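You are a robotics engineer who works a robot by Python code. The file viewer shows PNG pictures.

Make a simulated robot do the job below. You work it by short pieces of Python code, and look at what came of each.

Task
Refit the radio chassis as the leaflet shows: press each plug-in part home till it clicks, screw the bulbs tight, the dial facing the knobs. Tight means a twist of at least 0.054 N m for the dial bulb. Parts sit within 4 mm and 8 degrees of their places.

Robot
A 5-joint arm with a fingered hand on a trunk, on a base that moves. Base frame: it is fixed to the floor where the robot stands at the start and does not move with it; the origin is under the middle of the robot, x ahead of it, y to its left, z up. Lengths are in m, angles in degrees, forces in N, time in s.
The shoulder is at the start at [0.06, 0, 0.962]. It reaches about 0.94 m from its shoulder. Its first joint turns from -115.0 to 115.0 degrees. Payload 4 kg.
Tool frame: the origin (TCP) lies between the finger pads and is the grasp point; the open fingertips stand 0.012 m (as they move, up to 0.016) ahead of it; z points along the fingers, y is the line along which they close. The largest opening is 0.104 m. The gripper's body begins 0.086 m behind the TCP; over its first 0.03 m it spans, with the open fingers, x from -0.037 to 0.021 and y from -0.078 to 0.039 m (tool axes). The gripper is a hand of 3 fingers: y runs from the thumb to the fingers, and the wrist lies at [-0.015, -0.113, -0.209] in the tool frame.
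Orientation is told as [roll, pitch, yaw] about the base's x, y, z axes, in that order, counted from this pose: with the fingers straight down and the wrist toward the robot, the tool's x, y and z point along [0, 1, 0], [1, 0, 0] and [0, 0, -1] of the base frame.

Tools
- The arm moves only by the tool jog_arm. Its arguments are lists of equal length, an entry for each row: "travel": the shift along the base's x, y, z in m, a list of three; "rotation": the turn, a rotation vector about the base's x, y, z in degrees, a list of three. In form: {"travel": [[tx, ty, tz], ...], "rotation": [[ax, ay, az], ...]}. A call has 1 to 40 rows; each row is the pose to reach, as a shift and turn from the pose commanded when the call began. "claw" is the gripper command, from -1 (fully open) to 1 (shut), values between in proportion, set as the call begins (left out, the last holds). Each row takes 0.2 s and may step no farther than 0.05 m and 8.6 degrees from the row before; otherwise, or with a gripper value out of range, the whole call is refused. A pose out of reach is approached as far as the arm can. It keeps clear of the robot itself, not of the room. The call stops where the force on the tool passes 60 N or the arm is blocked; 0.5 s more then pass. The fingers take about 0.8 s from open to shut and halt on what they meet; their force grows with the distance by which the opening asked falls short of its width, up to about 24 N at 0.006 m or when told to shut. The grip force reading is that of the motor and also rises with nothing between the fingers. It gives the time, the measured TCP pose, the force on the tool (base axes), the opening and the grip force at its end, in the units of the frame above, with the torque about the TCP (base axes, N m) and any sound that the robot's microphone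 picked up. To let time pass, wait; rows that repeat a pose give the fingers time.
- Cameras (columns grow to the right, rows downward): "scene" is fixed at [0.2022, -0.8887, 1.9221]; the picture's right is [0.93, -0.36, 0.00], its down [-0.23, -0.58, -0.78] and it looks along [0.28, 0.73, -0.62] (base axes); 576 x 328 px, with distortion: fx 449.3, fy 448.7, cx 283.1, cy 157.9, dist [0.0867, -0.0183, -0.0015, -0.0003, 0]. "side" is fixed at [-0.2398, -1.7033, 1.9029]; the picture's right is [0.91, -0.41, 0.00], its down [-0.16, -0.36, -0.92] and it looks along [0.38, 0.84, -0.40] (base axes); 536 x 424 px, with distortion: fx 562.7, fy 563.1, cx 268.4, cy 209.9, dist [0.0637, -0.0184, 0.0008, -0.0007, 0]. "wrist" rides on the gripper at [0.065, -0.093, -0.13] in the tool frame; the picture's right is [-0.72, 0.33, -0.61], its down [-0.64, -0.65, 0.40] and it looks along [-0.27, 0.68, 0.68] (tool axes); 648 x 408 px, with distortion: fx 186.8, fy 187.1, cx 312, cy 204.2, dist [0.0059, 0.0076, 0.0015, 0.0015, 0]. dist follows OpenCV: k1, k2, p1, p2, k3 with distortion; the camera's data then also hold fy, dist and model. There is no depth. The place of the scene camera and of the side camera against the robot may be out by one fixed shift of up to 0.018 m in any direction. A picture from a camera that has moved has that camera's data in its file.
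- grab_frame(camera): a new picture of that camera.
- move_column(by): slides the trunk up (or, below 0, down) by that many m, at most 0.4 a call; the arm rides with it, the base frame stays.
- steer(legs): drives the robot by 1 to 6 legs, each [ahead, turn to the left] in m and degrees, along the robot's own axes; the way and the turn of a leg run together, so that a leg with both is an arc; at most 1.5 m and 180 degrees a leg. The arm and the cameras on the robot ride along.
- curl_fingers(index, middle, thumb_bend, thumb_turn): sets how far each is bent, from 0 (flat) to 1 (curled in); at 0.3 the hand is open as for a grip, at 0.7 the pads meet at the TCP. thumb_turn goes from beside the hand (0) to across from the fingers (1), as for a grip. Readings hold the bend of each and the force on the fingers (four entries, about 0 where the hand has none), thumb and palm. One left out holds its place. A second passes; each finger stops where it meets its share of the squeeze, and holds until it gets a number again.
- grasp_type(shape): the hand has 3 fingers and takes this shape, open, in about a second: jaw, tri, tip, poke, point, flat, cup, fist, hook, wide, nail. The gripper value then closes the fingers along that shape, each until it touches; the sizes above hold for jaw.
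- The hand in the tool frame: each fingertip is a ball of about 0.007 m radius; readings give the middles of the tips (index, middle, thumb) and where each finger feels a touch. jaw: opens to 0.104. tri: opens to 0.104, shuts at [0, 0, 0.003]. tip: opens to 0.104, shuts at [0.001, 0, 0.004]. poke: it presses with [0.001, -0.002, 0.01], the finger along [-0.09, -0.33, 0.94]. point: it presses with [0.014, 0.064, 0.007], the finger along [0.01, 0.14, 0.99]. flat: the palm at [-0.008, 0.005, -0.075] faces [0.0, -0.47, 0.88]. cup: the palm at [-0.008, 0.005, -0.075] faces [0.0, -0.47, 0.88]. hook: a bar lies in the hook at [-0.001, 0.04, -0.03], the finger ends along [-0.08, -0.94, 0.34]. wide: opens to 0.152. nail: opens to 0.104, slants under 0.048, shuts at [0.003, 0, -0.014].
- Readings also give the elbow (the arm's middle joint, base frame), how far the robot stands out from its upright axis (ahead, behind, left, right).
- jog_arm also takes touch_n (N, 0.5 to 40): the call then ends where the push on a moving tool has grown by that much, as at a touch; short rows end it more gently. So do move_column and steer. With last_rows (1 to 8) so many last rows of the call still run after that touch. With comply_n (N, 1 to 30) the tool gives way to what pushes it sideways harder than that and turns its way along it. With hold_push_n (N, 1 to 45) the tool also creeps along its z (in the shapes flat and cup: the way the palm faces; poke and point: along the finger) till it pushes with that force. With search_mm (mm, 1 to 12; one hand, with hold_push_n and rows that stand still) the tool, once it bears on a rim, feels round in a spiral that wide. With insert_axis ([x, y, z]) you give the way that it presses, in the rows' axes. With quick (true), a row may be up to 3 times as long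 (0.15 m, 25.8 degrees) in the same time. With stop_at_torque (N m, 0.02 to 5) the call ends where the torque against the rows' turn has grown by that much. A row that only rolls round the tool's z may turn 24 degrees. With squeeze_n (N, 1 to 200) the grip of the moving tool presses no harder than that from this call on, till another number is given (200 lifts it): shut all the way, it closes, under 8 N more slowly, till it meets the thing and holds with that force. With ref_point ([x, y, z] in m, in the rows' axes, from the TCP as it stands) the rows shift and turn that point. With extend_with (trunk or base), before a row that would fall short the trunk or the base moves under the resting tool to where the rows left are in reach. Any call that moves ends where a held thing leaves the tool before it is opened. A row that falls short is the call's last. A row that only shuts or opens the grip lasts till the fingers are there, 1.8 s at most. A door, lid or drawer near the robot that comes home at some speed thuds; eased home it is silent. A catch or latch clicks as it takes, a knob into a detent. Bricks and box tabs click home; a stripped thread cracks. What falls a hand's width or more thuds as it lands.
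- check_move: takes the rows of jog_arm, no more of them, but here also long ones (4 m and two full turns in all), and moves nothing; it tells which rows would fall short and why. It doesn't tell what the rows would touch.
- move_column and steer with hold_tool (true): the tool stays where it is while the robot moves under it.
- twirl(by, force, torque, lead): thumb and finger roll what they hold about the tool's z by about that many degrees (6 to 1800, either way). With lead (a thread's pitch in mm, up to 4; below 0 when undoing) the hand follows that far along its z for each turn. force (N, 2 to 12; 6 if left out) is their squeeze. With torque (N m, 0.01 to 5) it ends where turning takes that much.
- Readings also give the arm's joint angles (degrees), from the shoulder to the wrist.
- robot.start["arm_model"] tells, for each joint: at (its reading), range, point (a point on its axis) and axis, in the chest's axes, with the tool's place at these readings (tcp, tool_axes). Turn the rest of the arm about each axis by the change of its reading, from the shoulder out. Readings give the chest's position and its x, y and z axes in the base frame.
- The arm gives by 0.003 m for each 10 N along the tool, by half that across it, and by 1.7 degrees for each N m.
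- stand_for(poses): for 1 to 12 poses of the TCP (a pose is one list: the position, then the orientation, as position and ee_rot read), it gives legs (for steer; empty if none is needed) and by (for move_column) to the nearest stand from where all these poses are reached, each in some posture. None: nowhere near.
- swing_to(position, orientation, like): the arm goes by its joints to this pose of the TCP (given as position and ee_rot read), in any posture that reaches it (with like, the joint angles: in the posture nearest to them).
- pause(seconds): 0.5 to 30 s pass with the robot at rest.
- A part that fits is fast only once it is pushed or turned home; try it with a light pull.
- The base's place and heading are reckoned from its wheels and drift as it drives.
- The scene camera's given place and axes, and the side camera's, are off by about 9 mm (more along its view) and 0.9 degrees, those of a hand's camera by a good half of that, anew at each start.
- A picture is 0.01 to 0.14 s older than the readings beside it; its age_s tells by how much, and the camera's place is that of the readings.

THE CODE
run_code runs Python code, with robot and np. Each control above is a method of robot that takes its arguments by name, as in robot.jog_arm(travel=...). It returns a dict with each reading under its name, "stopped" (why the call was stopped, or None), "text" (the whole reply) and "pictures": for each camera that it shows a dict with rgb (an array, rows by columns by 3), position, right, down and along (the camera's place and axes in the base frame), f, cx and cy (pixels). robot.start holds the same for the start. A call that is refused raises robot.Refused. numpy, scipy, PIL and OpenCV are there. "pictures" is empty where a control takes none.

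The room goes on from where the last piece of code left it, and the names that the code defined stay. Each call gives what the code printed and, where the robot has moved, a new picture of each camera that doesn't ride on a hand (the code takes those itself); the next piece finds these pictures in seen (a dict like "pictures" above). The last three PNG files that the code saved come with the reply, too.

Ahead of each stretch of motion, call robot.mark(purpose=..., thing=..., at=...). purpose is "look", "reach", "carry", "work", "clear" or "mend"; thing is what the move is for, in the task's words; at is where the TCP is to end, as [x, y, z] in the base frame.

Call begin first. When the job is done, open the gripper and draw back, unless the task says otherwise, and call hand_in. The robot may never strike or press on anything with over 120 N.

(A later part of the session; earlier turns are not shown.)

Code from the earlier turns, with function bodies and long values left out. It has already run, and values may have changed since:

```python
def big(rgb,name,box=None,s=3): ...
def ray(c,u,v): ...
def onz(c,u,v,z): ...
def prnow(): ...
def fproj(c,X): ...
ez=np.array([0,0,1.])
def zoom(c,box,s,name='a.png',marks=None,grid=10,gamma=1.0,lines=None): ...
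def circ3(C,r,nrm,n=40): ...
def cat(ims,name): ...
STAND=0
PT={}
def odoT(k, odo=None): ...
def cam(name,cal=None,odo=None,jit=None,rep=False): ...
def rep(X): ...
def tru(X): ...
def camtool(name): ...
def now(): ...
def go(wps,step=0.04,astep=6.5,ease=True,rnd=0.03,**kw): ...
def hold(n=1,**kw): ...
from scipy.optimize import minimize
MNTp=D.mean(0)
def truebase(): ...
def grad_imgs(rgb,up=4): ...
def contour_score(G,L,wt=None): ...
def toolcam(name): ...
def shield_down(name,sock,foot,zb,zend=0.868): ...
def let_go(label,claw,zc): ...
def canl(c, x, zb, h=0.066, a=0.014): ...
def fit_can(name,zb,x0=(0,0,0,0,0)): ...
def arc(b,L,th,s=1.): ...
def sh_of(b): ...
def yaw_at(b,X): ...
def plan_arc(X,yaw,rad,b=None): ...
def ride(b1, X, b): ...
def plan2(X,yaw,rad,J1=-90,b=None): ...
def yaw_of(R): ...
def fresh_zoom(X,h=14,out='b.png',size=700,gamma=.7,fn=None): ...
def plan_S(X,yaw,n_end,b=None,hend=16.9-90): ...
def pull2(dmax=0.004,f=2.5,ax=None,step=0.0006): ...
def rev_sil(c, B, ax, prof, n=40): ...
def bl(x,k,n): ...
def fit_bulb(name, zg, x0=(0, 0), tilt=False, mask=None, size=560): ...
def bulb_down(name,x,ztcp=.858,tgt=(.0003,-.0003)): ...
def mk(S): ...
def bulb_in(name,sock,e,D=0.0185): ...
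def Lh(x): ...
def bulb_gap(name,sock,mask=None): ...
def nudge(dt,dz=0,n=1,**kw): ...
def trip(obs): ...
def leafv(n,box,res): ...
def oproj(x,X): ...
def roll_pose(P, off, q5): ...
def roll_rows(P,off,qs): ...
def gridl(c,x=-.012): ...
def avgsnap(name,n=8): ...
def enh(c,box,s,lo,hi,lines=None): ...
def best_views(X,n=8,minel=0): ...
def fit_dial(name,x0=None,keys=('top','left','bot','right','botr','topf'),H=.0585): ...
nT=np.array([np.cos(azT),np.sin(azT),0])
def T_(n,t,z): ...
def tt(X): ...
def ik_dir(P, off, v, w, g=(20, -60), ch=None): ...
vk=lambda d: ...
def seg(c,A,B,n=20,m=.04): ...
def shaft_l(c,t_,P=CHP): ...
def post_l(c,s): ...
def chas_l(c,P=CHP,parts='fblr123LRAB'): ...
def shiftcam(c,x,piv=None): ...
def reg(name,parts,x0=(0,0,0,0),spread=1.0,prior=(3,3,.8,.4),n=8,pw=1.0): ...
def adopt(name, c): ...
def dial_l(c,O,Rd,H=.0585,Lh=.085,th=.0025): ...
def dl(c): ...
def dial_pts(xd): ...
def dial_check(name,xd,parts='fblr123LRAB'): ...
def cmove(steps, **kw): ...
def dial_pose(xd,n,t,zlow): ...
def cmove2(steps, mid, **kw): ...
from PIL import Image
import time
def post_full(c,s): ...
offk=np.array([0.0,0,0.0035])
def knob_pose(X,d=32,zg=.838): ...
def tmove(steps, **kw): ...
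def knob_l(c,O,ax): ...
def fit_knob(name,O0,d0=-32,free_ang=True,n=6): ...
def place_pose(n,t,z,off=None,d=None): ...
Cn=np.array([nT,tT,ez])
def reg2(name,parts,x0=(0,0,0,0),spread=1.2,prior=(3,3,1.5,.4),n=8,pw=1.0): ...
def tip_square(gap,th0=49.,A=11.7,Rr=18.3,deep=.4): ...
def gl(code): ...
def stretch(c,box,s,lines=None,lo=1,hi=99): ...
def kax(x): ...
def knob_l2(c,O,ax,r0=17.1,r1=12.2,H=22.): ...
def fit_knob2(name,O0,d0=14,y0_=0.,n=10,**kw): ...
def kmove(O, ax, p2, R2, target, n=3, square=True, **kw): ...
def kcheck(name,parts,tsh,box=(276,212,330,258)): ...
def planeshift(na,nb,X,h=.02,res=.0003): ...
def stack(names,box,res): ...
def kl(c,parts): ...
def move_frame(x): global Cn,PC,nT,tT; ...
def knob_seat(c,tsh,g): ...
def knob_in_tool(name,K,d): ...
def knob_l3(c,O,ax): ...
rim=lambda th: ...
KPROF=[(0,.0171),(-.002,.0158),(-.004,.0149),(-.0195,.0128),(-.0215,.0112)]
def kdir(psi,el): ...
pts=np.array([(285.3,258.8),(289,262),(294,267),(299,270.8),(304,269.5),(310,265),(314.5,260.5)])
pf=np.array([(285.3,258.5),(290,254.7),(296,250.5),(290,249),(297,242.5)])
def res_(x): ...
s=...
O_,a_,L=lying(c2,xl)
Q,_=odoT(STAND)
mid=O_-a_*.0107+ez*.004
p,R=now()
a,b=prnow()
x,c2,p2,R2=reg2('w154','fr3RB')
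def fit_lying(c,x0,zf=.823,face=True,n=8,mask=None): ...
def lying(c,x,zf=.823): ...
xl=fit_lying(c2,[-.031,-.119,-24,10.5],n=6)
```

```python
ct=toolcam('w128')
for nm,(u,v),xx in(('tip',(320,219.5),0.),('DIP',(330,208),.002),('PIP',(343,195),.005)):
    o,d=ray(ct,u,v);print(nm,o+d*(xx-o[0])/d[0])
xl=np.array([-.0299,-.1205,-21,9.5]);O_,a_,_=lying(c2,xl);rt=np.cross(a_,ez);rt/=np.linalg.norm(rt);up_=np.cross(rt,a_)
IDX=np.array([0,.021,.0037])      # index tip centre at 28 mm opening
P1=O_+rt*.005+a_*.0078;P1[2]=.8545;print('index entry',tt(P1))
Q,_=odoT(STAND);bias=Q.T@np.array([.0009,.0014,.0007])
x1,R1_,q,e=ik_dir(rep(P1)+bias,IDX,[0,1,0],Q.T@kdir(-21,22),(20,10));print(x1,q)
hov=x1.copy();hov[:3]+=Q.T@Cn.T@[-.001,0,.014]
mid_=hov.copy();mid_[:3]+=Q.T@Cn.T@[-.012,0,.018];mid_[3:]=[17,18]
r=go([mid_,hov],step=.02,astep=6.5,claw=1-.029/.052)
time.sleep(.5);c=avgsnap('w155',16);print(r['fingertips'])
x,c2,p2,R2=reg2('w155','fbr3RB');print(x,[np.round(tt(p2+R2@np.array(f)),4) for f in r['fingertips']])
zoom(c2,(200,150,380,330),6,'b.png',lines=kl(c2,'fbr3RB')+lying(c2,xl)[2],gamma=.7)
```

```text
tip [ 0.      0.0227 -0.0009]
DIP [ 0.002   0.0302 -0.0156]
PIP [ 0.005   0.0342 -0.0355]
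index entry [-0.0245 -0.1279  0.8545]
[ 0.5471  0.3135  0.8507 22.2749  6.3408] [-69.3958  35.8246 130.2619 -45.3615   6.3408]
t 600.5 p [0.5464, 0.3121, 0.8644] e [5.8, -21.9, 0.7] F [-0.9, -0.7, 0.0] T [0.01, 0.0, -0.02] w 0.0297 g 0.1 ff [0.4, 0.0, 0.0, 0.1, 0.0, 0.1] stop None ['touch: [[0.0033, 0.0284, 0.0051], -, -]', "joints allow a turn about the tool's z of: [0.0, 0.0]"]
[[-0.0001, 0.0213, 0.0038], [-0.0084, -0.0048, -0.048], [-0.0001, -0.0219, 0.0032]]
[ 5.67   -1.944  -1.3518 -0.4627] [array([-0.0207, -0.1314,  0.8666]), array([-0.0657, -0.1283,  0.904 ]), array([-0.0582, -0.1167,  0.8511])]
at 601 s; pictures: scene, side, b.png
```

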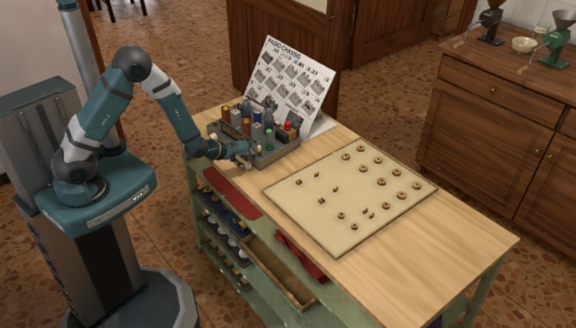

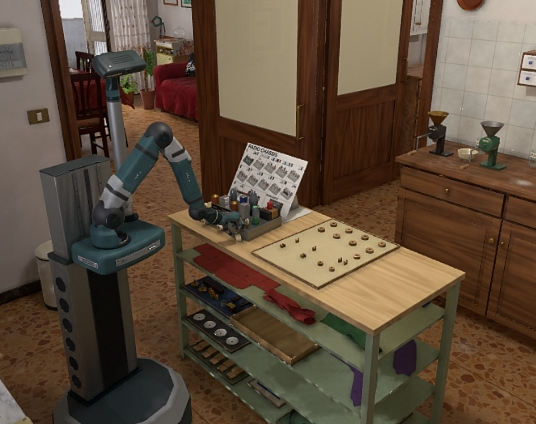

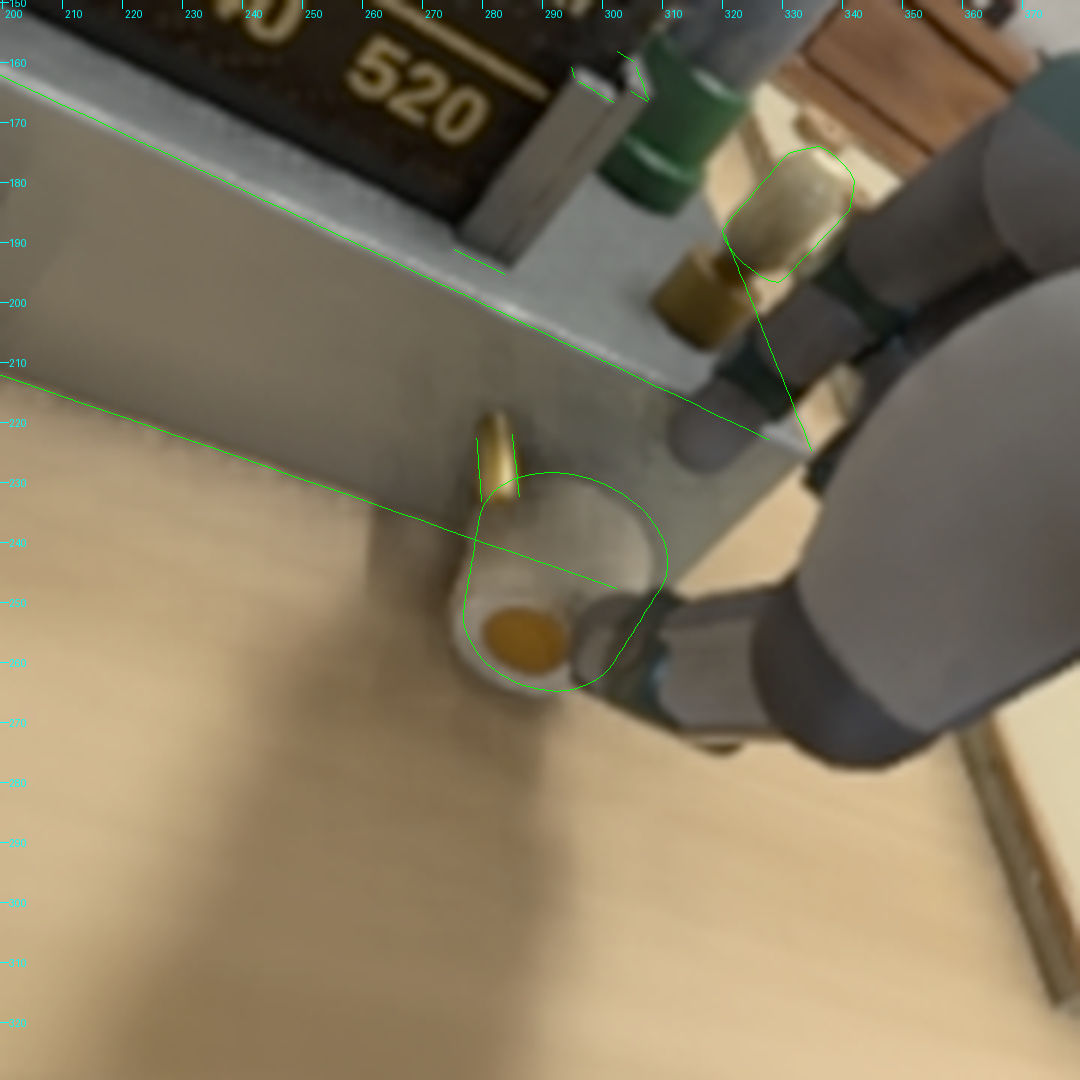

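```python
c0=cam('w155');p,R=camtool('w155');print([np.round(tt(p+R@np.array(f)),4) for f in r['fingertips']])
im0=zoom(c0,(250,190,340,280),8,None,lines=kl(c0,'fbr3')+lying(c0,xl)[2],gamma=.7)
r=cmove([(-1.2,.4,-3),(-1.2,.5,-7),(-1.4,.6,-11),(-2.2,.9,-14),(-3.5,1.4,-16.5),(-4.6,1.8,-18.5)],touch_n=2.5)
time.sleep(.5);c=avgsnap('w156',12);print(r['fingertips'])
c0=cam('w156');p,R=camtool('w156');print([np.round(tt(p+R@np.array(f)),4) for f in r['fingertips']])
cat([im0,zoom(c0,(260,185,350,275),8,None,lines=kl(c0,'fbr3')+lying(c0,xl)[2],gamma=.7)],'a.png')
```

```text
[array([-0.0241, -0.1276,  0.8679]), array([-0.0691, -0.1248,  0.9053]), array([-0.0618, -0.1132,  0.8525])]
t 602.2 p [0.5424, 0.3123, 0.846] e [5.7, -22.3, 0.7] F [-0.4, -0.2, 0.3] T [0.02, -0.01, 0.0] w 0.0305 g 0.1 ff [0.0, 0.1, 0.0, 0.0, 0.1, 0.1] stop None ["joints allow a turn about the tool's z of: [0.0, 0.0]"]
[[-0.0002, 0.0217, 0.0044], [-0.0084, -0.0048, -0.048], [0.0004, -0.0224, 0.0028]]
[array([-0.027 , -0.1261,  0.85  ]), array([-0.0728, -0.1229,  0.8875]), array([-0.0656, -0.111 ,  0.8349])]
at 602 s; pictures: scene, side, a.png
```

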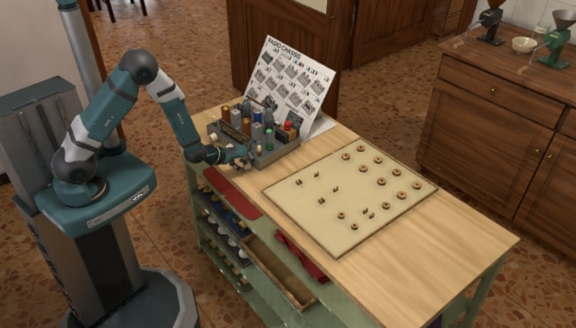

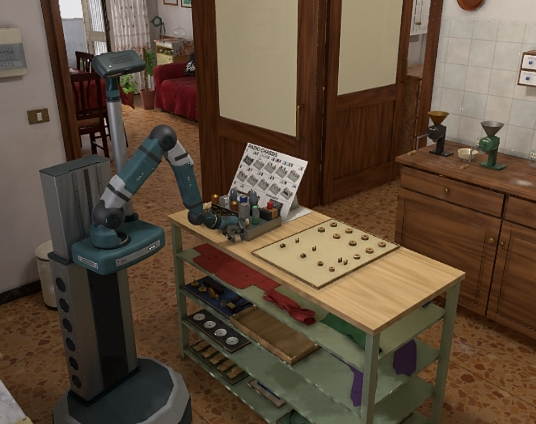

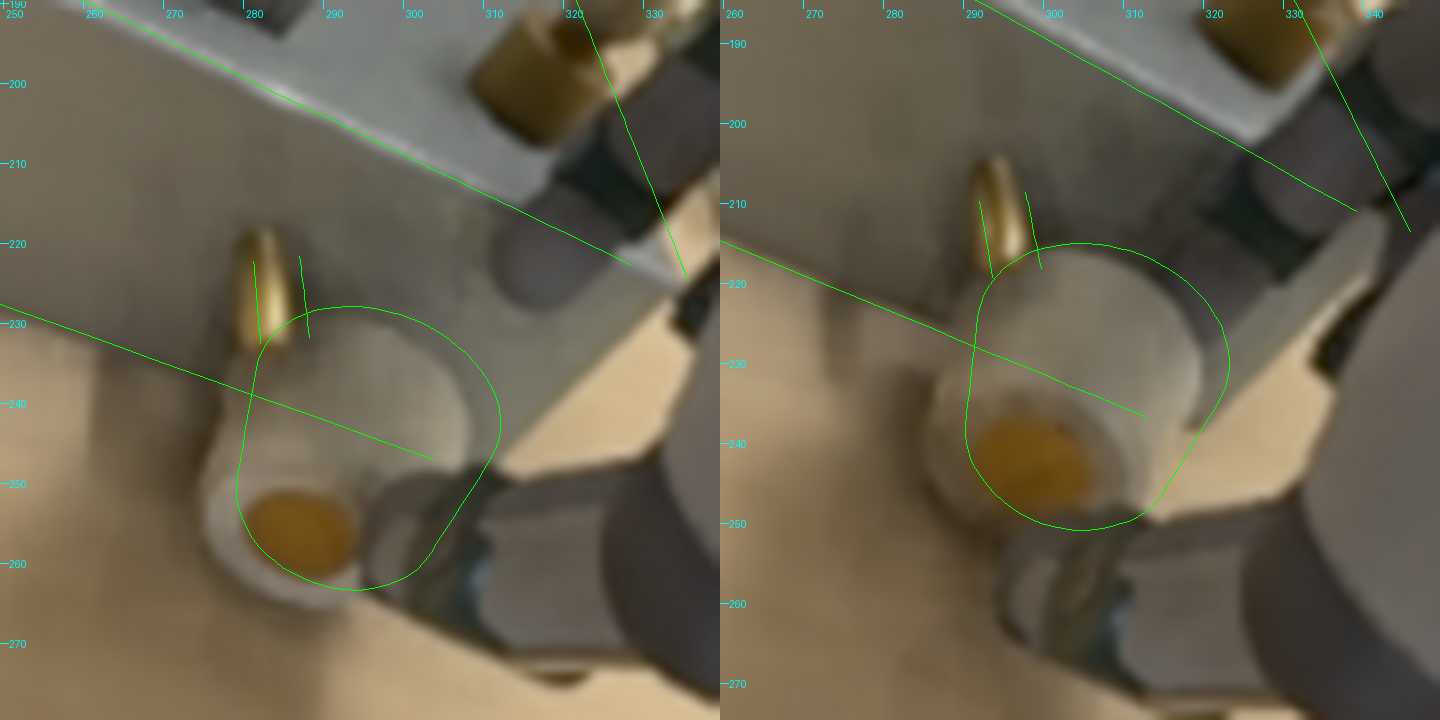

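```python
ct=toolcam('w156');o,d=ray(ct,298.8,242.7)
for y in(-.007,-.009,-.011):
    X=o+d*(y-o[1])/d[1];print(y,X,tt(p+R@X))
c0=cam('w156');print('on z=.836',tt(onz(c0,298.8,242.7,.836)),R.T@(onz(c0,298.8,242.7,.836)-p))
x,c2,p2,R2=reg2('w156','fbr3RB',prior=(1,3,1.5,.4),pw=3);print(x)
xl2=fit_lying(c2,[-.032,-.119,-21,10],n=6,mask=lambda l:~((l[:,1]>246)&(l[:,0]>293)));print(xl2)
O_,a_,_=lying(c2,xl2);print('face',R2.T@(O_-p2),'cap',R2.T@(O_-a_*.0225-p2),'axis',R2.T@a_)
```

```text
-0.007 [ 0.005  -0.007   0.0124] [-0.0471 -0.1121  0.8323]
-0.009 [ 0.0063 -0.009   0.0093] [-0.0496 -0.11    0.8345]
-0.011 [ 0.0077 -0.011   0.0062] [-0.0521 -0.108   0.8367]
on z=.836 [-0.0514 -0.1086  0.836 ] [ 0.0073 -0.0104  0.0072]
[ 0.7595 -1.7476 -0.3694 -0.3535]
[ -0.0352  -0.1163 -22.9515  10.6414]
face [0.0074 0.0077 0.0101] cap [ 0.0085 -0.0143  0.0056] axis [-0.0498  0.9793  0.1961]
at 602 s; pictures: a.png
```

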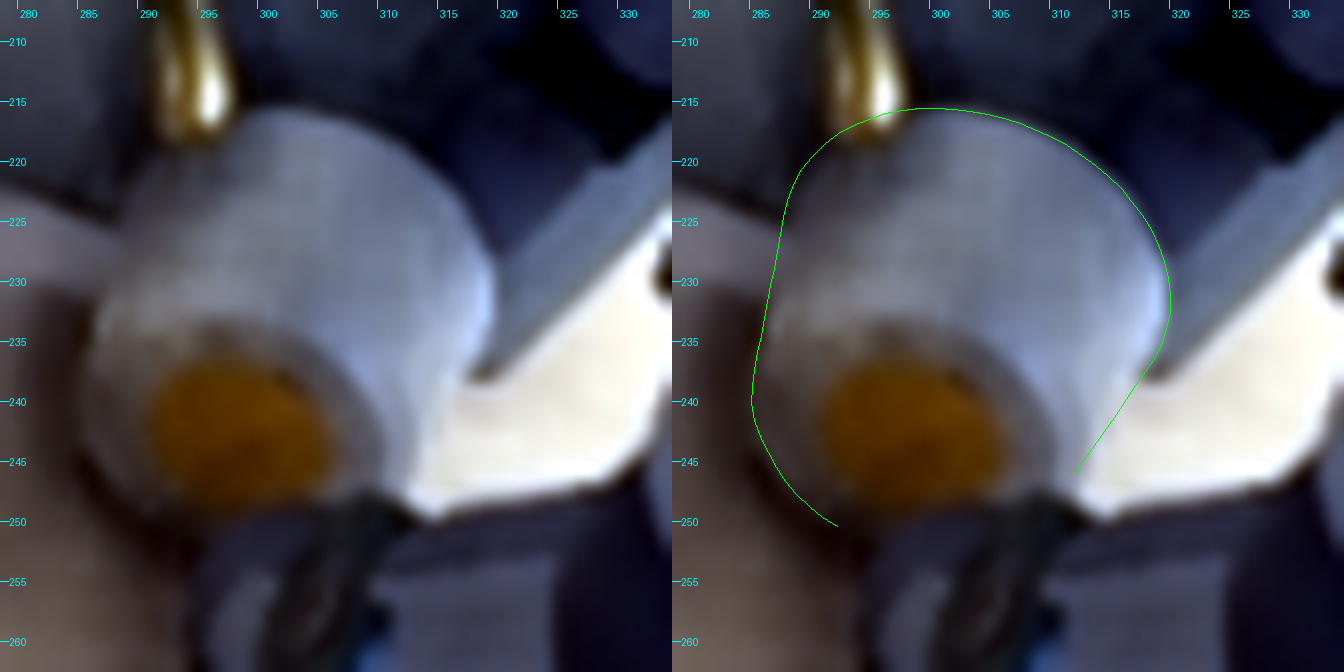

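```python
p,R=now();Q,_=odoT(STAND);dd=Cn@Q@R@np.array([5.,-1.5,1.]);print(dd)
r=cmove([dd*.5,dd])
r=hold(3,claw=1,squeeze_n=6)
time.sleep(.4);c=avgsnap('w157',12);print(r['fingertips'],r.get('touch'),r['width'])
stretch(toolcam('w157'),(278,200,345,267),12,lo=3).save('a.png')
```

```text
[ 0.6895  5.1709 -1.0179]
t 603.1 p [0.5399, 0.3174, 0.8446] e [5.8, -22.3, 1.4] F [0.5, -0.2, 0.7] T [-0.05, 0.0, 0.01] w 0.0305 g 0.2 ff [0.1, 0.0, 0.1, 0.0, 0.0, 0.0] stop None ["joints allow a turn about the tool's z of: [0.0, 0.0]"]
t 604.4 p [0.5397, 0.3175, 0.8446] e [5.8, -22.2, 1.4] F [0.1, 0.2, -0.1] T [-0.02, -0.01, -0.03] w 0.023 g 5.8 ff [4.1, 0.0, 0.0, 0.0, 4.2, 0.1] stop None ['mean force: [0.09, -0.07, 0.25]', 'touch: [[0.001, 0.0112, 0.0017], -, [0.0007, -0.0129, 0.0038]]', "joints allow a turn about the tool's z of: [0.0, 0.0]"]
[[-0.0004, 0.0152, 0.0028], [-0.0083, -0.0029, -0.0528], [-0.0001, -0.0179, 0.0029]] [[0.001, 0.0112, 0.0017], None, [0.0007, -0.0129, 0.0038]] 0.023
at 604 s; pictures: scene, side, a.png
```

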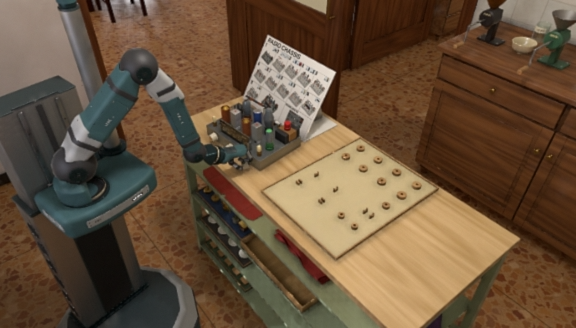

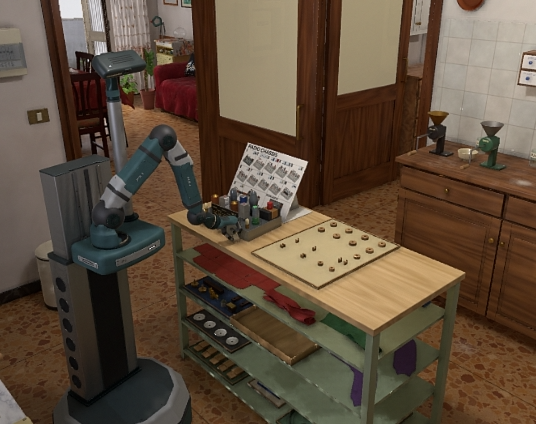

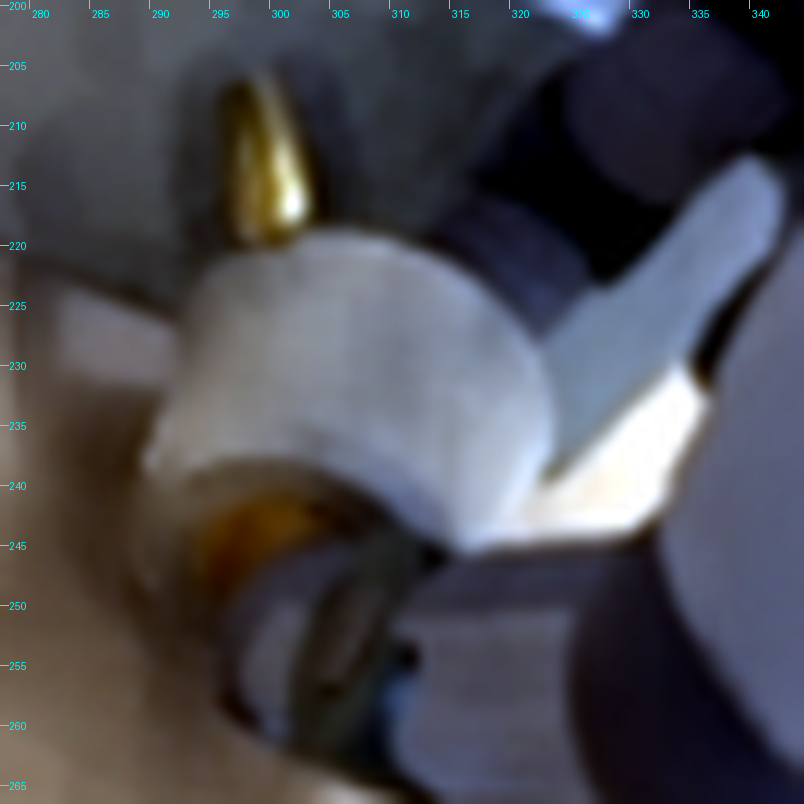

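```python
ct=toolcam('w157')
def axn(x): a=np.array([np.tan(np.radians(x[3])),1,np.tan(np.radians(x[4]))]);return a/np.linalg.norm(a)
pts=np.array([(292.3,226),(295,221.5),(300,219.2),(306,218.5),(313,220.5),(319,224.7),(323,232),(323.3,237),(320,242.5),(290.5,234),(288.7,241),(289.5,247),(293,252)])
KPROF=[(0,.0171),(-.002,.0158),(-.004,.0149),(-.0205,.013),(-.023,.0112)]
def res_(x):
    S_=rev_sil(ct,x[:3],axn(x),KPROF,300)
    return np.r_[[np.linalg.norm(S_-p_,axis=1).min() for p_ in pts],((np.array([.001,.0108,.002])-x[:3])@axn(x))/.0005,(fproj(ct,x[:3]-axn(x)*.023)[0]-[301.5,247.5])*.7]
x0_=np.array([.003,.010,.008,-3,10]);sc_=np.array([.001]*3+[3,3])
s=minimize(lambda y:np.sum(res_(x0_+y*sc_)**2),np.zeros(5),method='Nelder-Mead',options=dict(initial_simplex=np.vstack([np.zeros(5),np.eye(5)]),maxfev=700));xh=x0_+s.x*sc_;ah=axn(xh);print(xh,ah,s.fun)
stretch(ct,(278,200,345,267),10,[rev_sil(ct,xh[:3],ah,KPROF,60)],lo=3).save('a.png')
Q,_=odoT(STAND);X=np.array([.64,.125,.827+.0171]);rad=np.degrees(np.arctan2(X[1]-.237,X[0]-.012))
for psi in(32,36,40,44):
  for el in(0,5):
    az=np.radians(rad+psi);w=np.array([np.cos(az)*np.cos(np.radians(el)),np.sin(az)*np.cos(np.radians(el)),np.sin(np.radians(el))])
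    x_,R_,q,e=ik_dir(rep(X),xh[:3],ah,Q.T@w,(20,-55));print(psi,el,np.round(x_,3),np.round(q),'y',np.round(R_[:,1],2),'z',np.round(R_[:,2],2),round(e,4),'cam h',round((R_@MNTp)[2],3))
```

```text
[ 0.0017  0.0085  0.0115 -5.2015 14.108 ] [-0.0879  0.9661  0.2428] 0.3819293231570037
32 0 [  0.629   0.11    0.852  26.504 -60.253] [-54.  44. 114. -42. -60.] y [0.82 0.56 0.09] z [ 0.49 -0.61 -0.62] 0.0 cam h 0.023
32 5 [  0.628   0.111   0.851  32.141 -60.001] [-54.  46. 116. -51. -60.] y [0.81 0.56 0.16] z [ 0.54 -0.62 -0.57] 0.0 cam h 0.006
36 0 [  0.628   0.111   0.851  31.478 -69.031] [-54.  46. 116. -51. -69.] y [0.78 0.63 0.04] z [ 0.57 -0.66 -0.49] 0.0 cam h 0.004
36 5 [  0.628   0.111   0.85   37.257 -68.682] [-54.  49. 117. -60. -69.] y [0.77 0.63 0.12] z [ 0.61 -0.67 -0.43] 0.0 cam h -0.013
40 0 [  0.627   0.111   0.849  39.37  -80.669] [-55.  52. 116. -64. -81.] y [ 0.73  0.69 -0.02] z [ 0.65 -0.7  -0.28] 0.0 cam h -0.024
40 5 [  0.627   0.111   0.848  45.192 -80.07 ] [-55.  55. 116. -73. -80.] y [0.73 0.68 0.05] z [ 0.68 -0.7  -0.21] 0.0 cam h -0.041
44 0 [  0.627   0.112   0.845  53.989 -99.201] [-55.  63. 112. -86. -99.] y [ 0.71  0.69 -0.12] z [ 0.7  -0.7   0.11] 0.0025 cam h -0.067
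44 5 [  0.627   0.112   0.844  60.553 -99.193] [-55.  68. 108. -94. -99.] y [ 0.72  0.69 -0.05] z [ 0.69 -0.7   0.2 ] 0.0022 cam h -0.085
at 604 s; pictures: a.png
```

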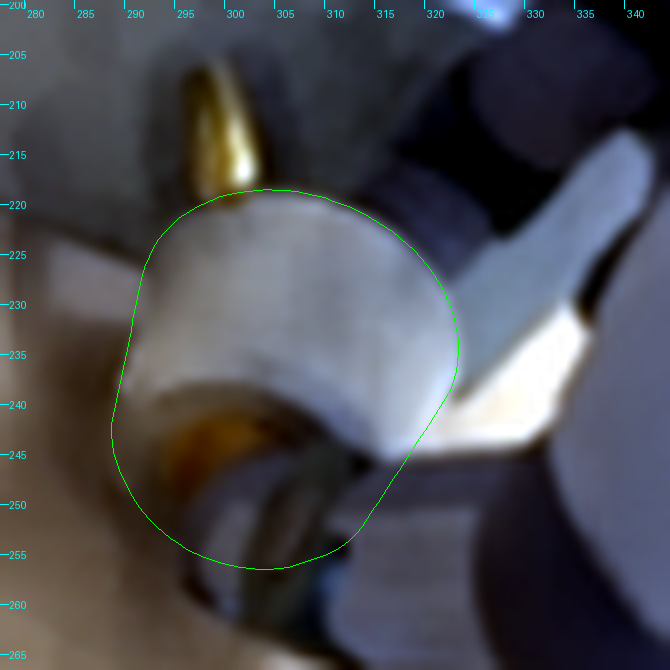

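```python
X=np.array([.648,.105,.827+.0171]);rad=np.degrees(np.arctan2(X[1]-.237,X[0]-.012))
for psi,el in((32,-4),(34,-6),(36,-8),(36,-12)):
    az=np.radians(rad+psi);w=np.array([np.cos(az)*np.cos(np.radians(el)),np.sin(az)*np.cos(np.radians(el)),np.sin(np.radians(el))])
    x_,R_,q,e=ik_dir(rep(X),xh[:3],ah,Q.T@w,(20,-55));f=lambda o:np.round(tt(tru(x_[:3]+R_@np.array(o))),3)
    print(psi,el,np.round(x_,3),'y',np.round(R_[:,1],2),'z',np.round(R_[:,2],2),'cam',f(MNTp),'idx',f([0,.022,.003]),'th',f([0,-.024,.003]),'thb',f([.024,-.05,-.05]),'wrist',f([-.015,-.113,-.209]))
print(tt(np.r_[PT['dialL'][:2],0]),tt(np.r_[PT['dialR'][:2],0]))
```

```text
32 -4 [  0.637   0.09    0.853  21.842 -60.166] y [0.84 0.54 0.03] z [ 0.42 -0.62 -0.67] cam [-0.161 -0.241  0.889] idx [-0.02  -0.358  0.851] th [-0.065 -0.367  0.85 ] thb [-0.101 -0.318  0.867] wrist [-0.184 -0.24   1.001]
34 -6 [  0.637   0.091   0.853  21.525 -64.103] y [ 0.82  0.57 -0.02] z [ 0.43 -0.64 -0.64] cam [-0.165 -0.244  0.888] idx [-0.02  -0.358  0.851] th [-0.064 -0.368  0.851] thb [-0.102 -0.319  0.867] wrist [-0.184 -0.239  1.   ]
36 -8 [  0.637   0.091   0.853  21.418 -68.247] y [ 0.8   0.6  -0.06] z [ 0.45 -0.66 -0.61] cam [-0.168 -0.247  0.887] idx [-0.02  -0.357  0.85 ] th [-0.064 -0.369  0.853] thb [-0.103 -0.321  0.868] wrist [-0.183 -0.237  0.999]
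36 -12 [  0.638   0.09    0.854  16.018 -67.164] y [ 0.79  0.6  -0.11] z [ 0.38 -0.64 -0.67] cam [-0.163 -0.249  0.904] idx [-0.019 -0.357  0.849] th [-0.063 -0.369  0.855] thb [-0.101 -0.322  0.875] wrist [-0.17  -0.246  1.017]
[ 0.0365 -0.2859  0.    ] [ 0.0185 -0.4548  0.    ]
at 604 s; pictures: none, as the robot has not moved
```

```python
psi,el=36,-9
az=np.radians(rad+psi);w=np.array([np.cos(az)*np.cos(np.radians(el)),np.sin(az)*np.cos(np.radians(el)),np.sin(np.radians(el))])
xs,Rs,q,e=ik_dir(rep(X),xh[:3],ah,Q.T@w,(20,-60));print(xs)
robot.mark(purpose='mend',thing='knob',at=xs[:3].tolist())
p,R=now();a,b=prnow();cv=lambda *v:Q.T@Cn.T@np.array(v)
w1=np.r_[p+cv(-.014,-.008,.004),a,b];w2=np.r_[p+cv(-.03,-.05,.035),a,b-10];w3=xs+[-.012,.03,.03,0,8];w4=xs+[0,0,.006,0,0]
r=go([w1,w2,w3,w4],step=.025,astep=6,rnd=.025)
time.sleep(.3);c=avgsnap('w158',6);print(r.get('touch'),r['width'])
assert r['grip_force']>3 and r['width']>.018
ct=toolcam('w158');stretch(ct,(278,200,345,267),10,[rev_sil(ct,xh[:3],ah,KPROF,60)],lo=3).save('a.png');big(c['rgb'],'b.png',None,2)
```

```text
[  0.6373   0.0906   0.8532  20.0857 -68.014 ]
t 607.8 p [0.6377, 0.09, 0.8605] e [-51.3, 4.5, 37.1] F [-1.0, 0.1, -0.2] T [0.0, 0.0, 0.01] w 0.023 g 5.8 ff [4.1, 0.0, 0.0, 0.0, 4.2, 0.1] stop None ['touch: [[0.0005, 0.0112, 0.002], -, [0.0007, -0.012, 0.0037]]', "joints allow a turn about the tool's z of: [0.0, 0.0]"]
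[[0.0005, 0.0112, 0.002], None, [0.0007, -0.012, 0.0037]] 0.023
at 608 s; pictures: scene, side, a.png, b.png
```

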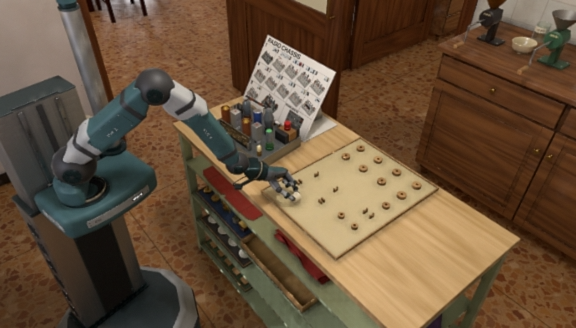

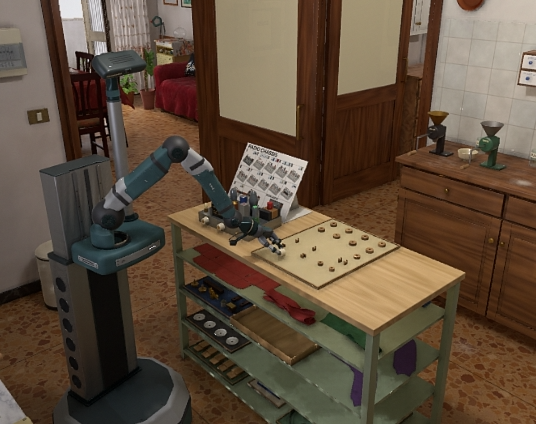

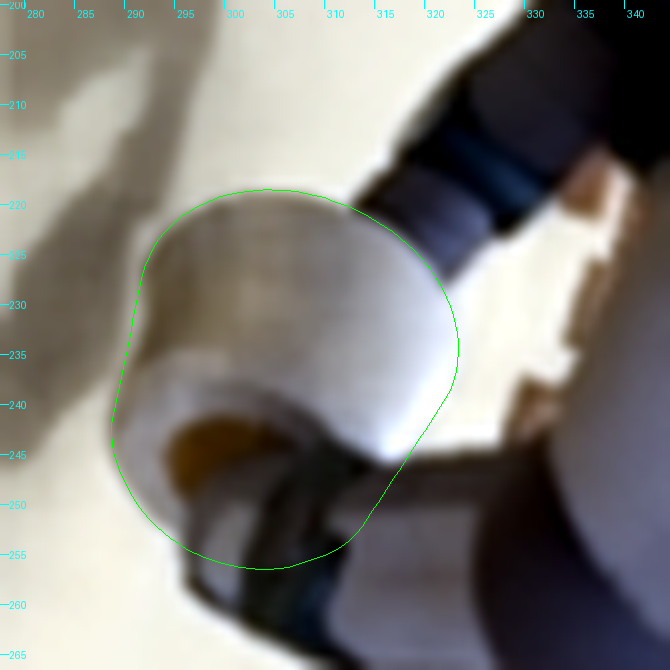

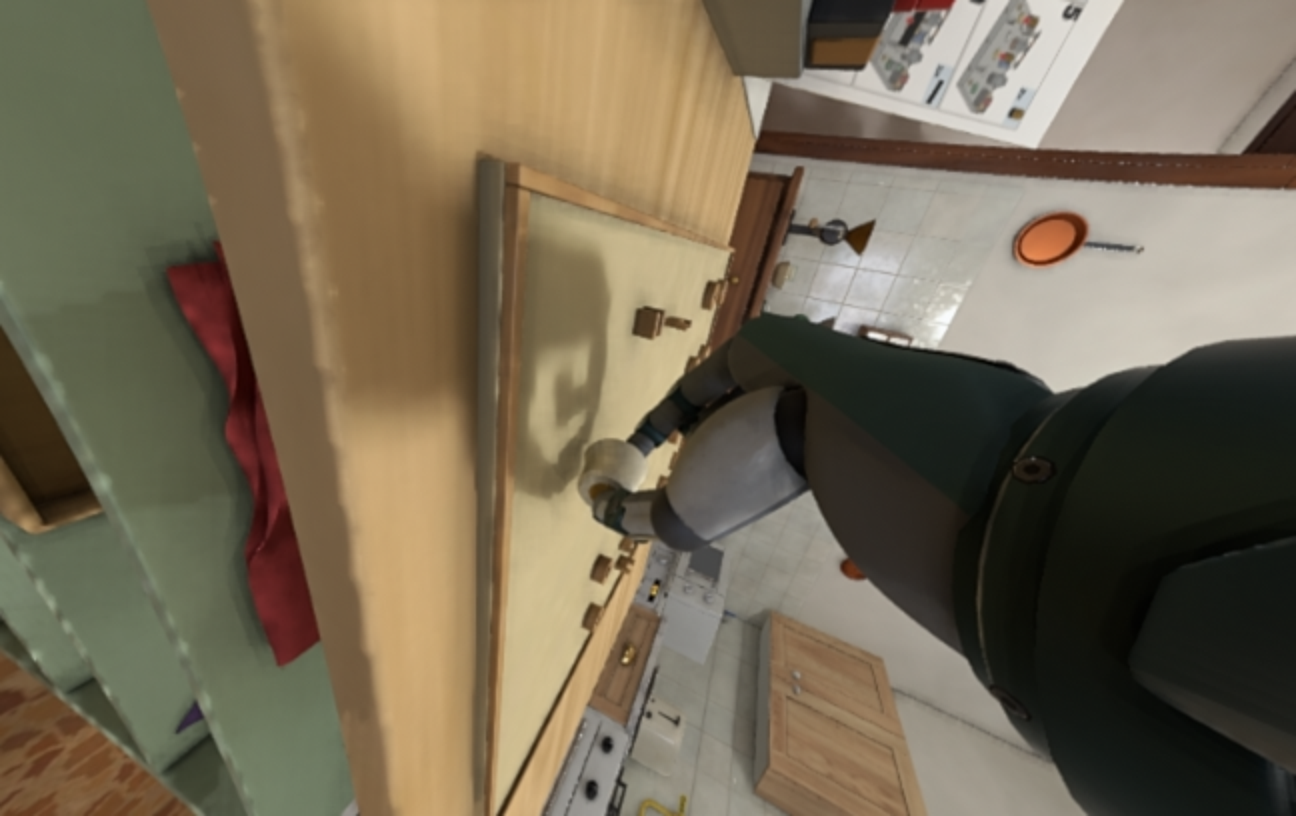

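```python
r=tmove([(0,0,-k) for k in(2.5,4.5,6,7,8)],touch_n=1.8)
c=avgsnap('w159',4);im0=stretch(toolcam('w159'),(275,200,345,270),10,[rev_sil(ct,xh[:3],ah,KPROF,60)],lo=3)
r=hold(3,claw=1-.034/.052)
time.sleep(.5);c=avgsnap('w160',6)
cat([im0,stretch(toolcam('w160'),(275,200,345,270),10,[rev_sil(ct,xh[:3],ah,KPROF,60)],lo=3)],'a.png')
```

```text
t 609.2 p [0.6366, 0.0897, 0.8527] e [-51.3, 4.4, 37.1] F [0.1, 0.3, 0.7] T [0.04, -0.01, -0.01] w 0.0232 g 5.8 ff [4.3, 0.0, 0.0, 0.0, 4.5, 0.0] stop stopped in row 5: the force on the tool changed by as much as was asked; the commanded pose now lies on the row's line, as far along as the tool got ['touch: [[0.0004, 0.0112, 0.0019], -, [0.0014, -0.0119, 0.003]]', "joints allow a turn about the tool's z of: [0.0, 0.0]", "stopped in row 5: the force on the tool changed by as much as was asked; the commanded pose now lies on the row's line, as far along as the tool got"]
t 610.7 p [0.6367, 0.0897, 0.8528] e [-51.3, 4.4, 37.1] F [0.0, -0.2, -0.1] T [0.05, 0.02, 0.04] w 0.0343 g 0.1 ff [0.0, 0.1, 0.1, 0.0, 0.1, 0.0] stop None ['mean force: [0.09, 0.03, -0.07]', "joints allow a turn about the tool's z of: [0.0, 0.0]"]
at 611 s; pictures: scene, side, a.png
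```

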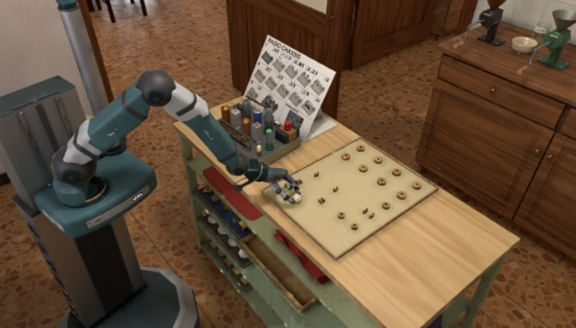

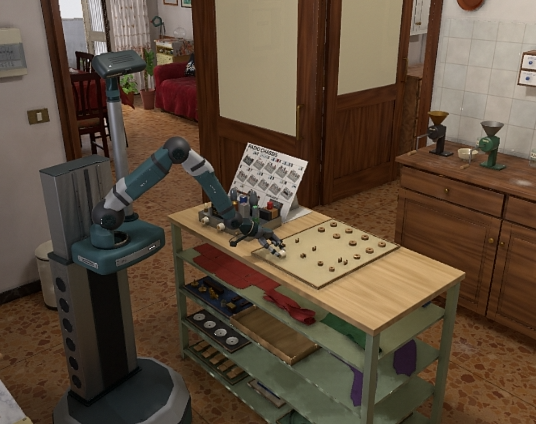

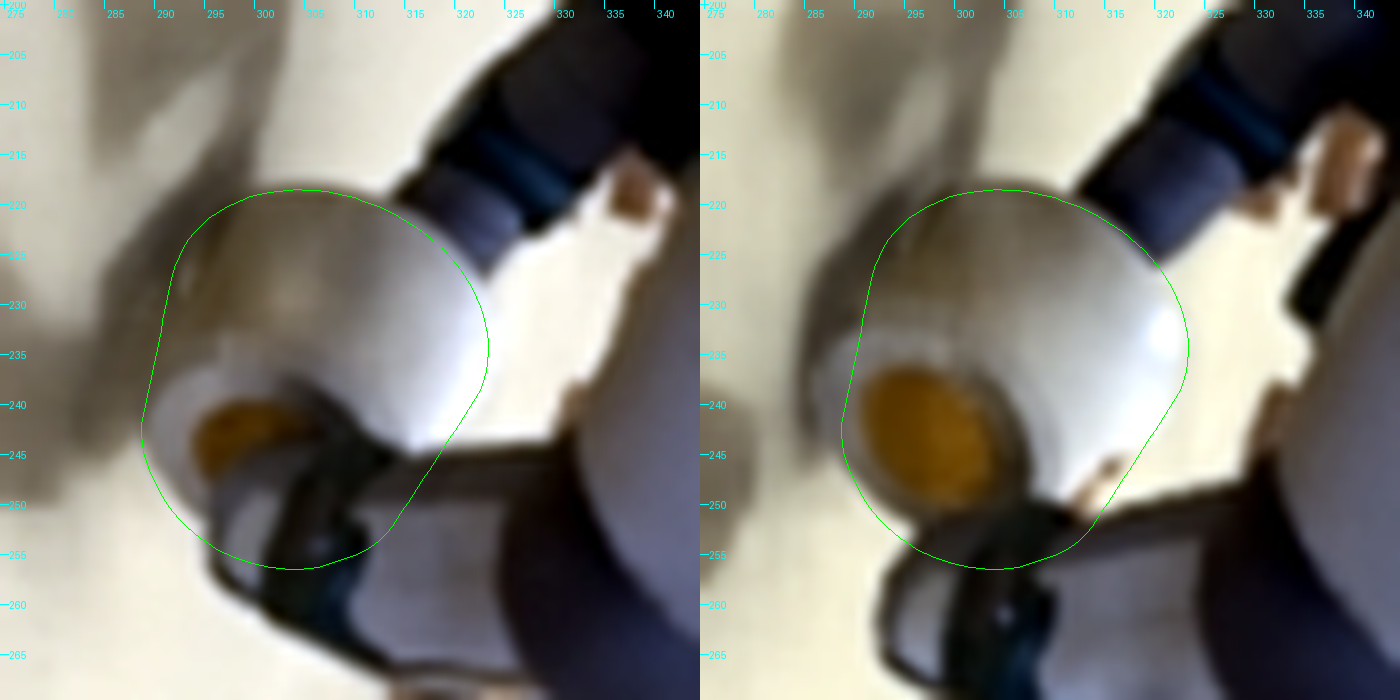

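```python
psiC=rad+36-np.degrees(np.arctan2(nT[1],nT[0]));Xc=tt(X)
xl=fit_lying(cam('w160'),[Xc[0],Xc[1],psiC,10],zf=.827,n=6,mask=lambda l:~((l[:,1]>247)&(l[:,0]>293)));print(xl,Xc,psiC)
Image.open('a.png').save('b.png')
a_=kdir(psiC,10);PP=X-a_*.0114
xg,Rg,q,e=ik_dir(rep(PP),offk,vk(26),Q.T@a_,(5,60));print(xg,Rg[:,1])
hov=np.r_[xg[:3]-.032*Rg[:,2],xg[3:]]
p,R=now();a,b=prnow()
w1=np.r_[p+[0,.008,.03],a-3,b+8];w2=np.r_[(p+hov[:3])/2+[0,0,.032],10,0]
r=go([w1,w2,hov],step=.025,astep=7.5,rnd=.02)
r=hold(1,claw=1-.038/.052)
time.sleep(.5);c=avgsnap('w161',12)
xl=fit_lying(cam('w161'),[Xc[0],Xc[1],psiC,10],zf=.827,n=8);print(xl)
```

```text
[ -0.0364  -0.3656 -26.9545  10.4863] [-0.0317 -0.366   0.8441] 1.0760325666335184
[ 0.6363  0.0831  0.8449  2.9578 63.6531] [ 0.4136 -0.88   -0.2336]
t 615.1 p [0.6227, 0.0711, 0.8712] e [36.5, 13.7, -66.4] F [-0.8, -0.9, -0.2] T [-0.01, -0.01, 0.01] w 0.0343 g 0.0 ff [0.1, 0.1, 0.0, 0.0, 0.0, 0.0] stop None ["joints allow a turn about the tool's z of: [0.0, 0.0]"]
t 615.8 p [0.6226, 0.071, 0.8714] e [36.2, 13.6, -66.4] F [-0.1, 1.0, -0.1] T [0.01, 0.01, 0.02] w 0.0373 g 0.0 ff [0.0, 0.0, 0.1, 0.0, 0.0, 0.0] stop None ['mean force: [0.0, -0.1, 0.0]', "joints allow a turn about the tool's z of: [0.0, 0.0]"]
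[-0.0283 -0.3673 -0.3406 10.8497]
at 616 s; pictures: scene, side, b.png, a.png
```

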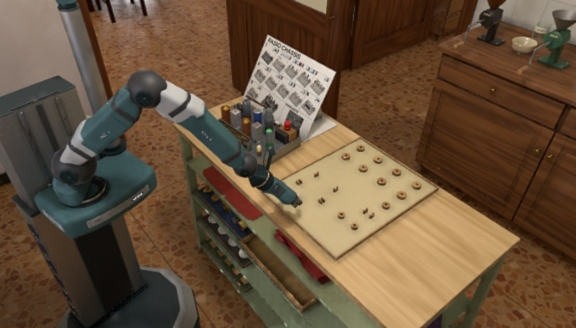

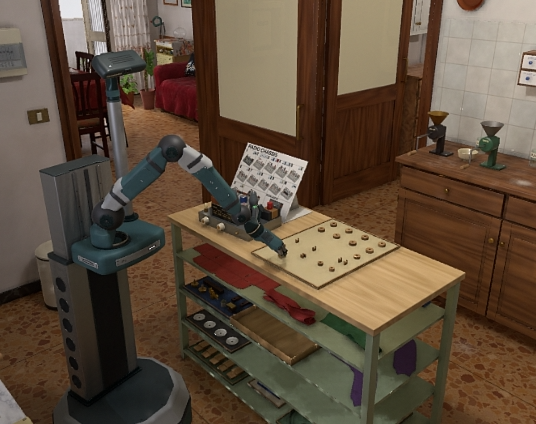

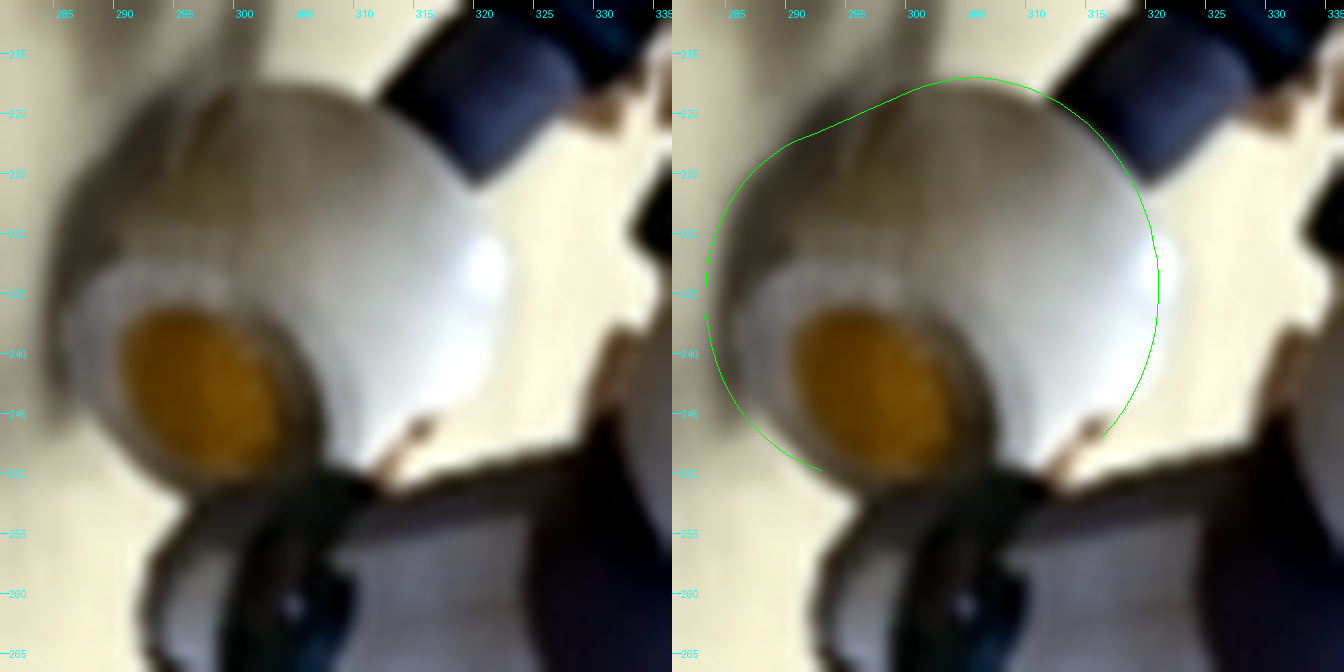

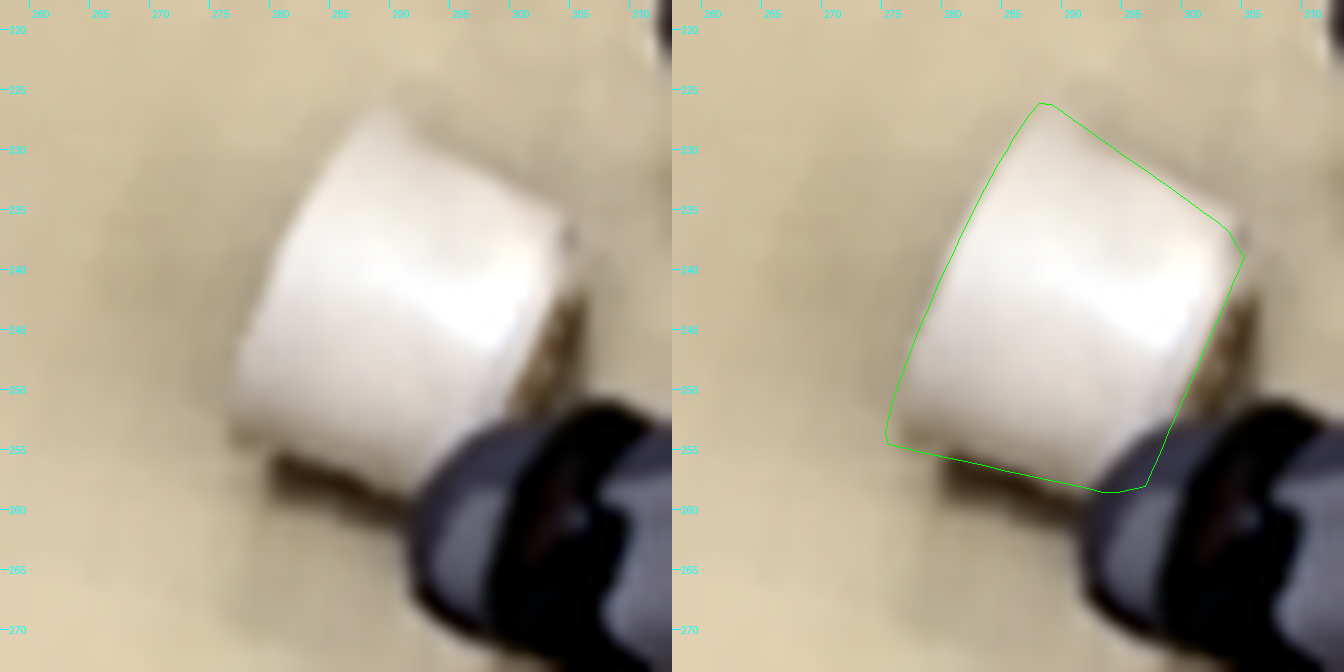

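```python
O_,a_,_=lying(cam('w161'),xl,.827);PP=O_-a_*.0112
xg,Rg,q,e=ik_dir(rep(PP),offk,vk(27),Q.T@a_,(5,60));print(xg,Rg[:,1])
pre=np.r_[xg[:3]-.014*Rg[:,2],xg[3:]]
r=go([pre,xg],step=.007,rnd=.008,touch_n=2.2,claw=1-.034/.052)
time.sleep(.5);c=avgsnap('w162',12);print(r['fingertips'],r.get('touch'))
KPROF=[(0,.0168),(-.002,.0155),(-.004,.0147),(-.0195,.0131),(-.0218,.0115)]
thumbmask=lambda l:~((l[:,1]>246)&(l[:,0]>294))
xl2=fit_lying(cam('w162'),xl,zf=.827,n=6,mask=thumbmask);print(xl2)
p,R=camtool('w162');O_,a_,_=lying(cam('w162'),xl2,.827);print('pinch level in tool',R.T@(O_-a_*.0112-p),'axis',R.T@a_)
```

```text
[ 0.64    0.0835  0.8444  4.1119 65.9046] [ 0.3955 -0.8868 -0.239 ]
t 617.7 p [0.6392, 0.0829, 0.8462] e [38.2, 14.1, -66.2] F [-0.9, -0.1, 0.8] T [-0.01, 0.02, 0.03] w 0.0342 g 0.0 ff [0.5, 0.1, 0.0, 0.0, 0.1, 0.0] stop None ['touch: [[-0.0052, 0.0249, 0.0116], -, -]', "joints allow a turn about the tool's z of: [0.0, 0.0]"]
[[-0.0005, 0.0238, 0.0045], [-0.0088, -0.0034, -0.0462], [-0.0009, -0.0254, 0.003]] [[-0.0052, 0.0249, 0.0116], None, None]
[-0.03   -0.3688 -1.548  10.2606]
pinch level in tool [-0.0012  0.001   0.0039] axis [0.8875 0.0185 0.4604]
at 618 s; pictures: scene, side, a.png
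```

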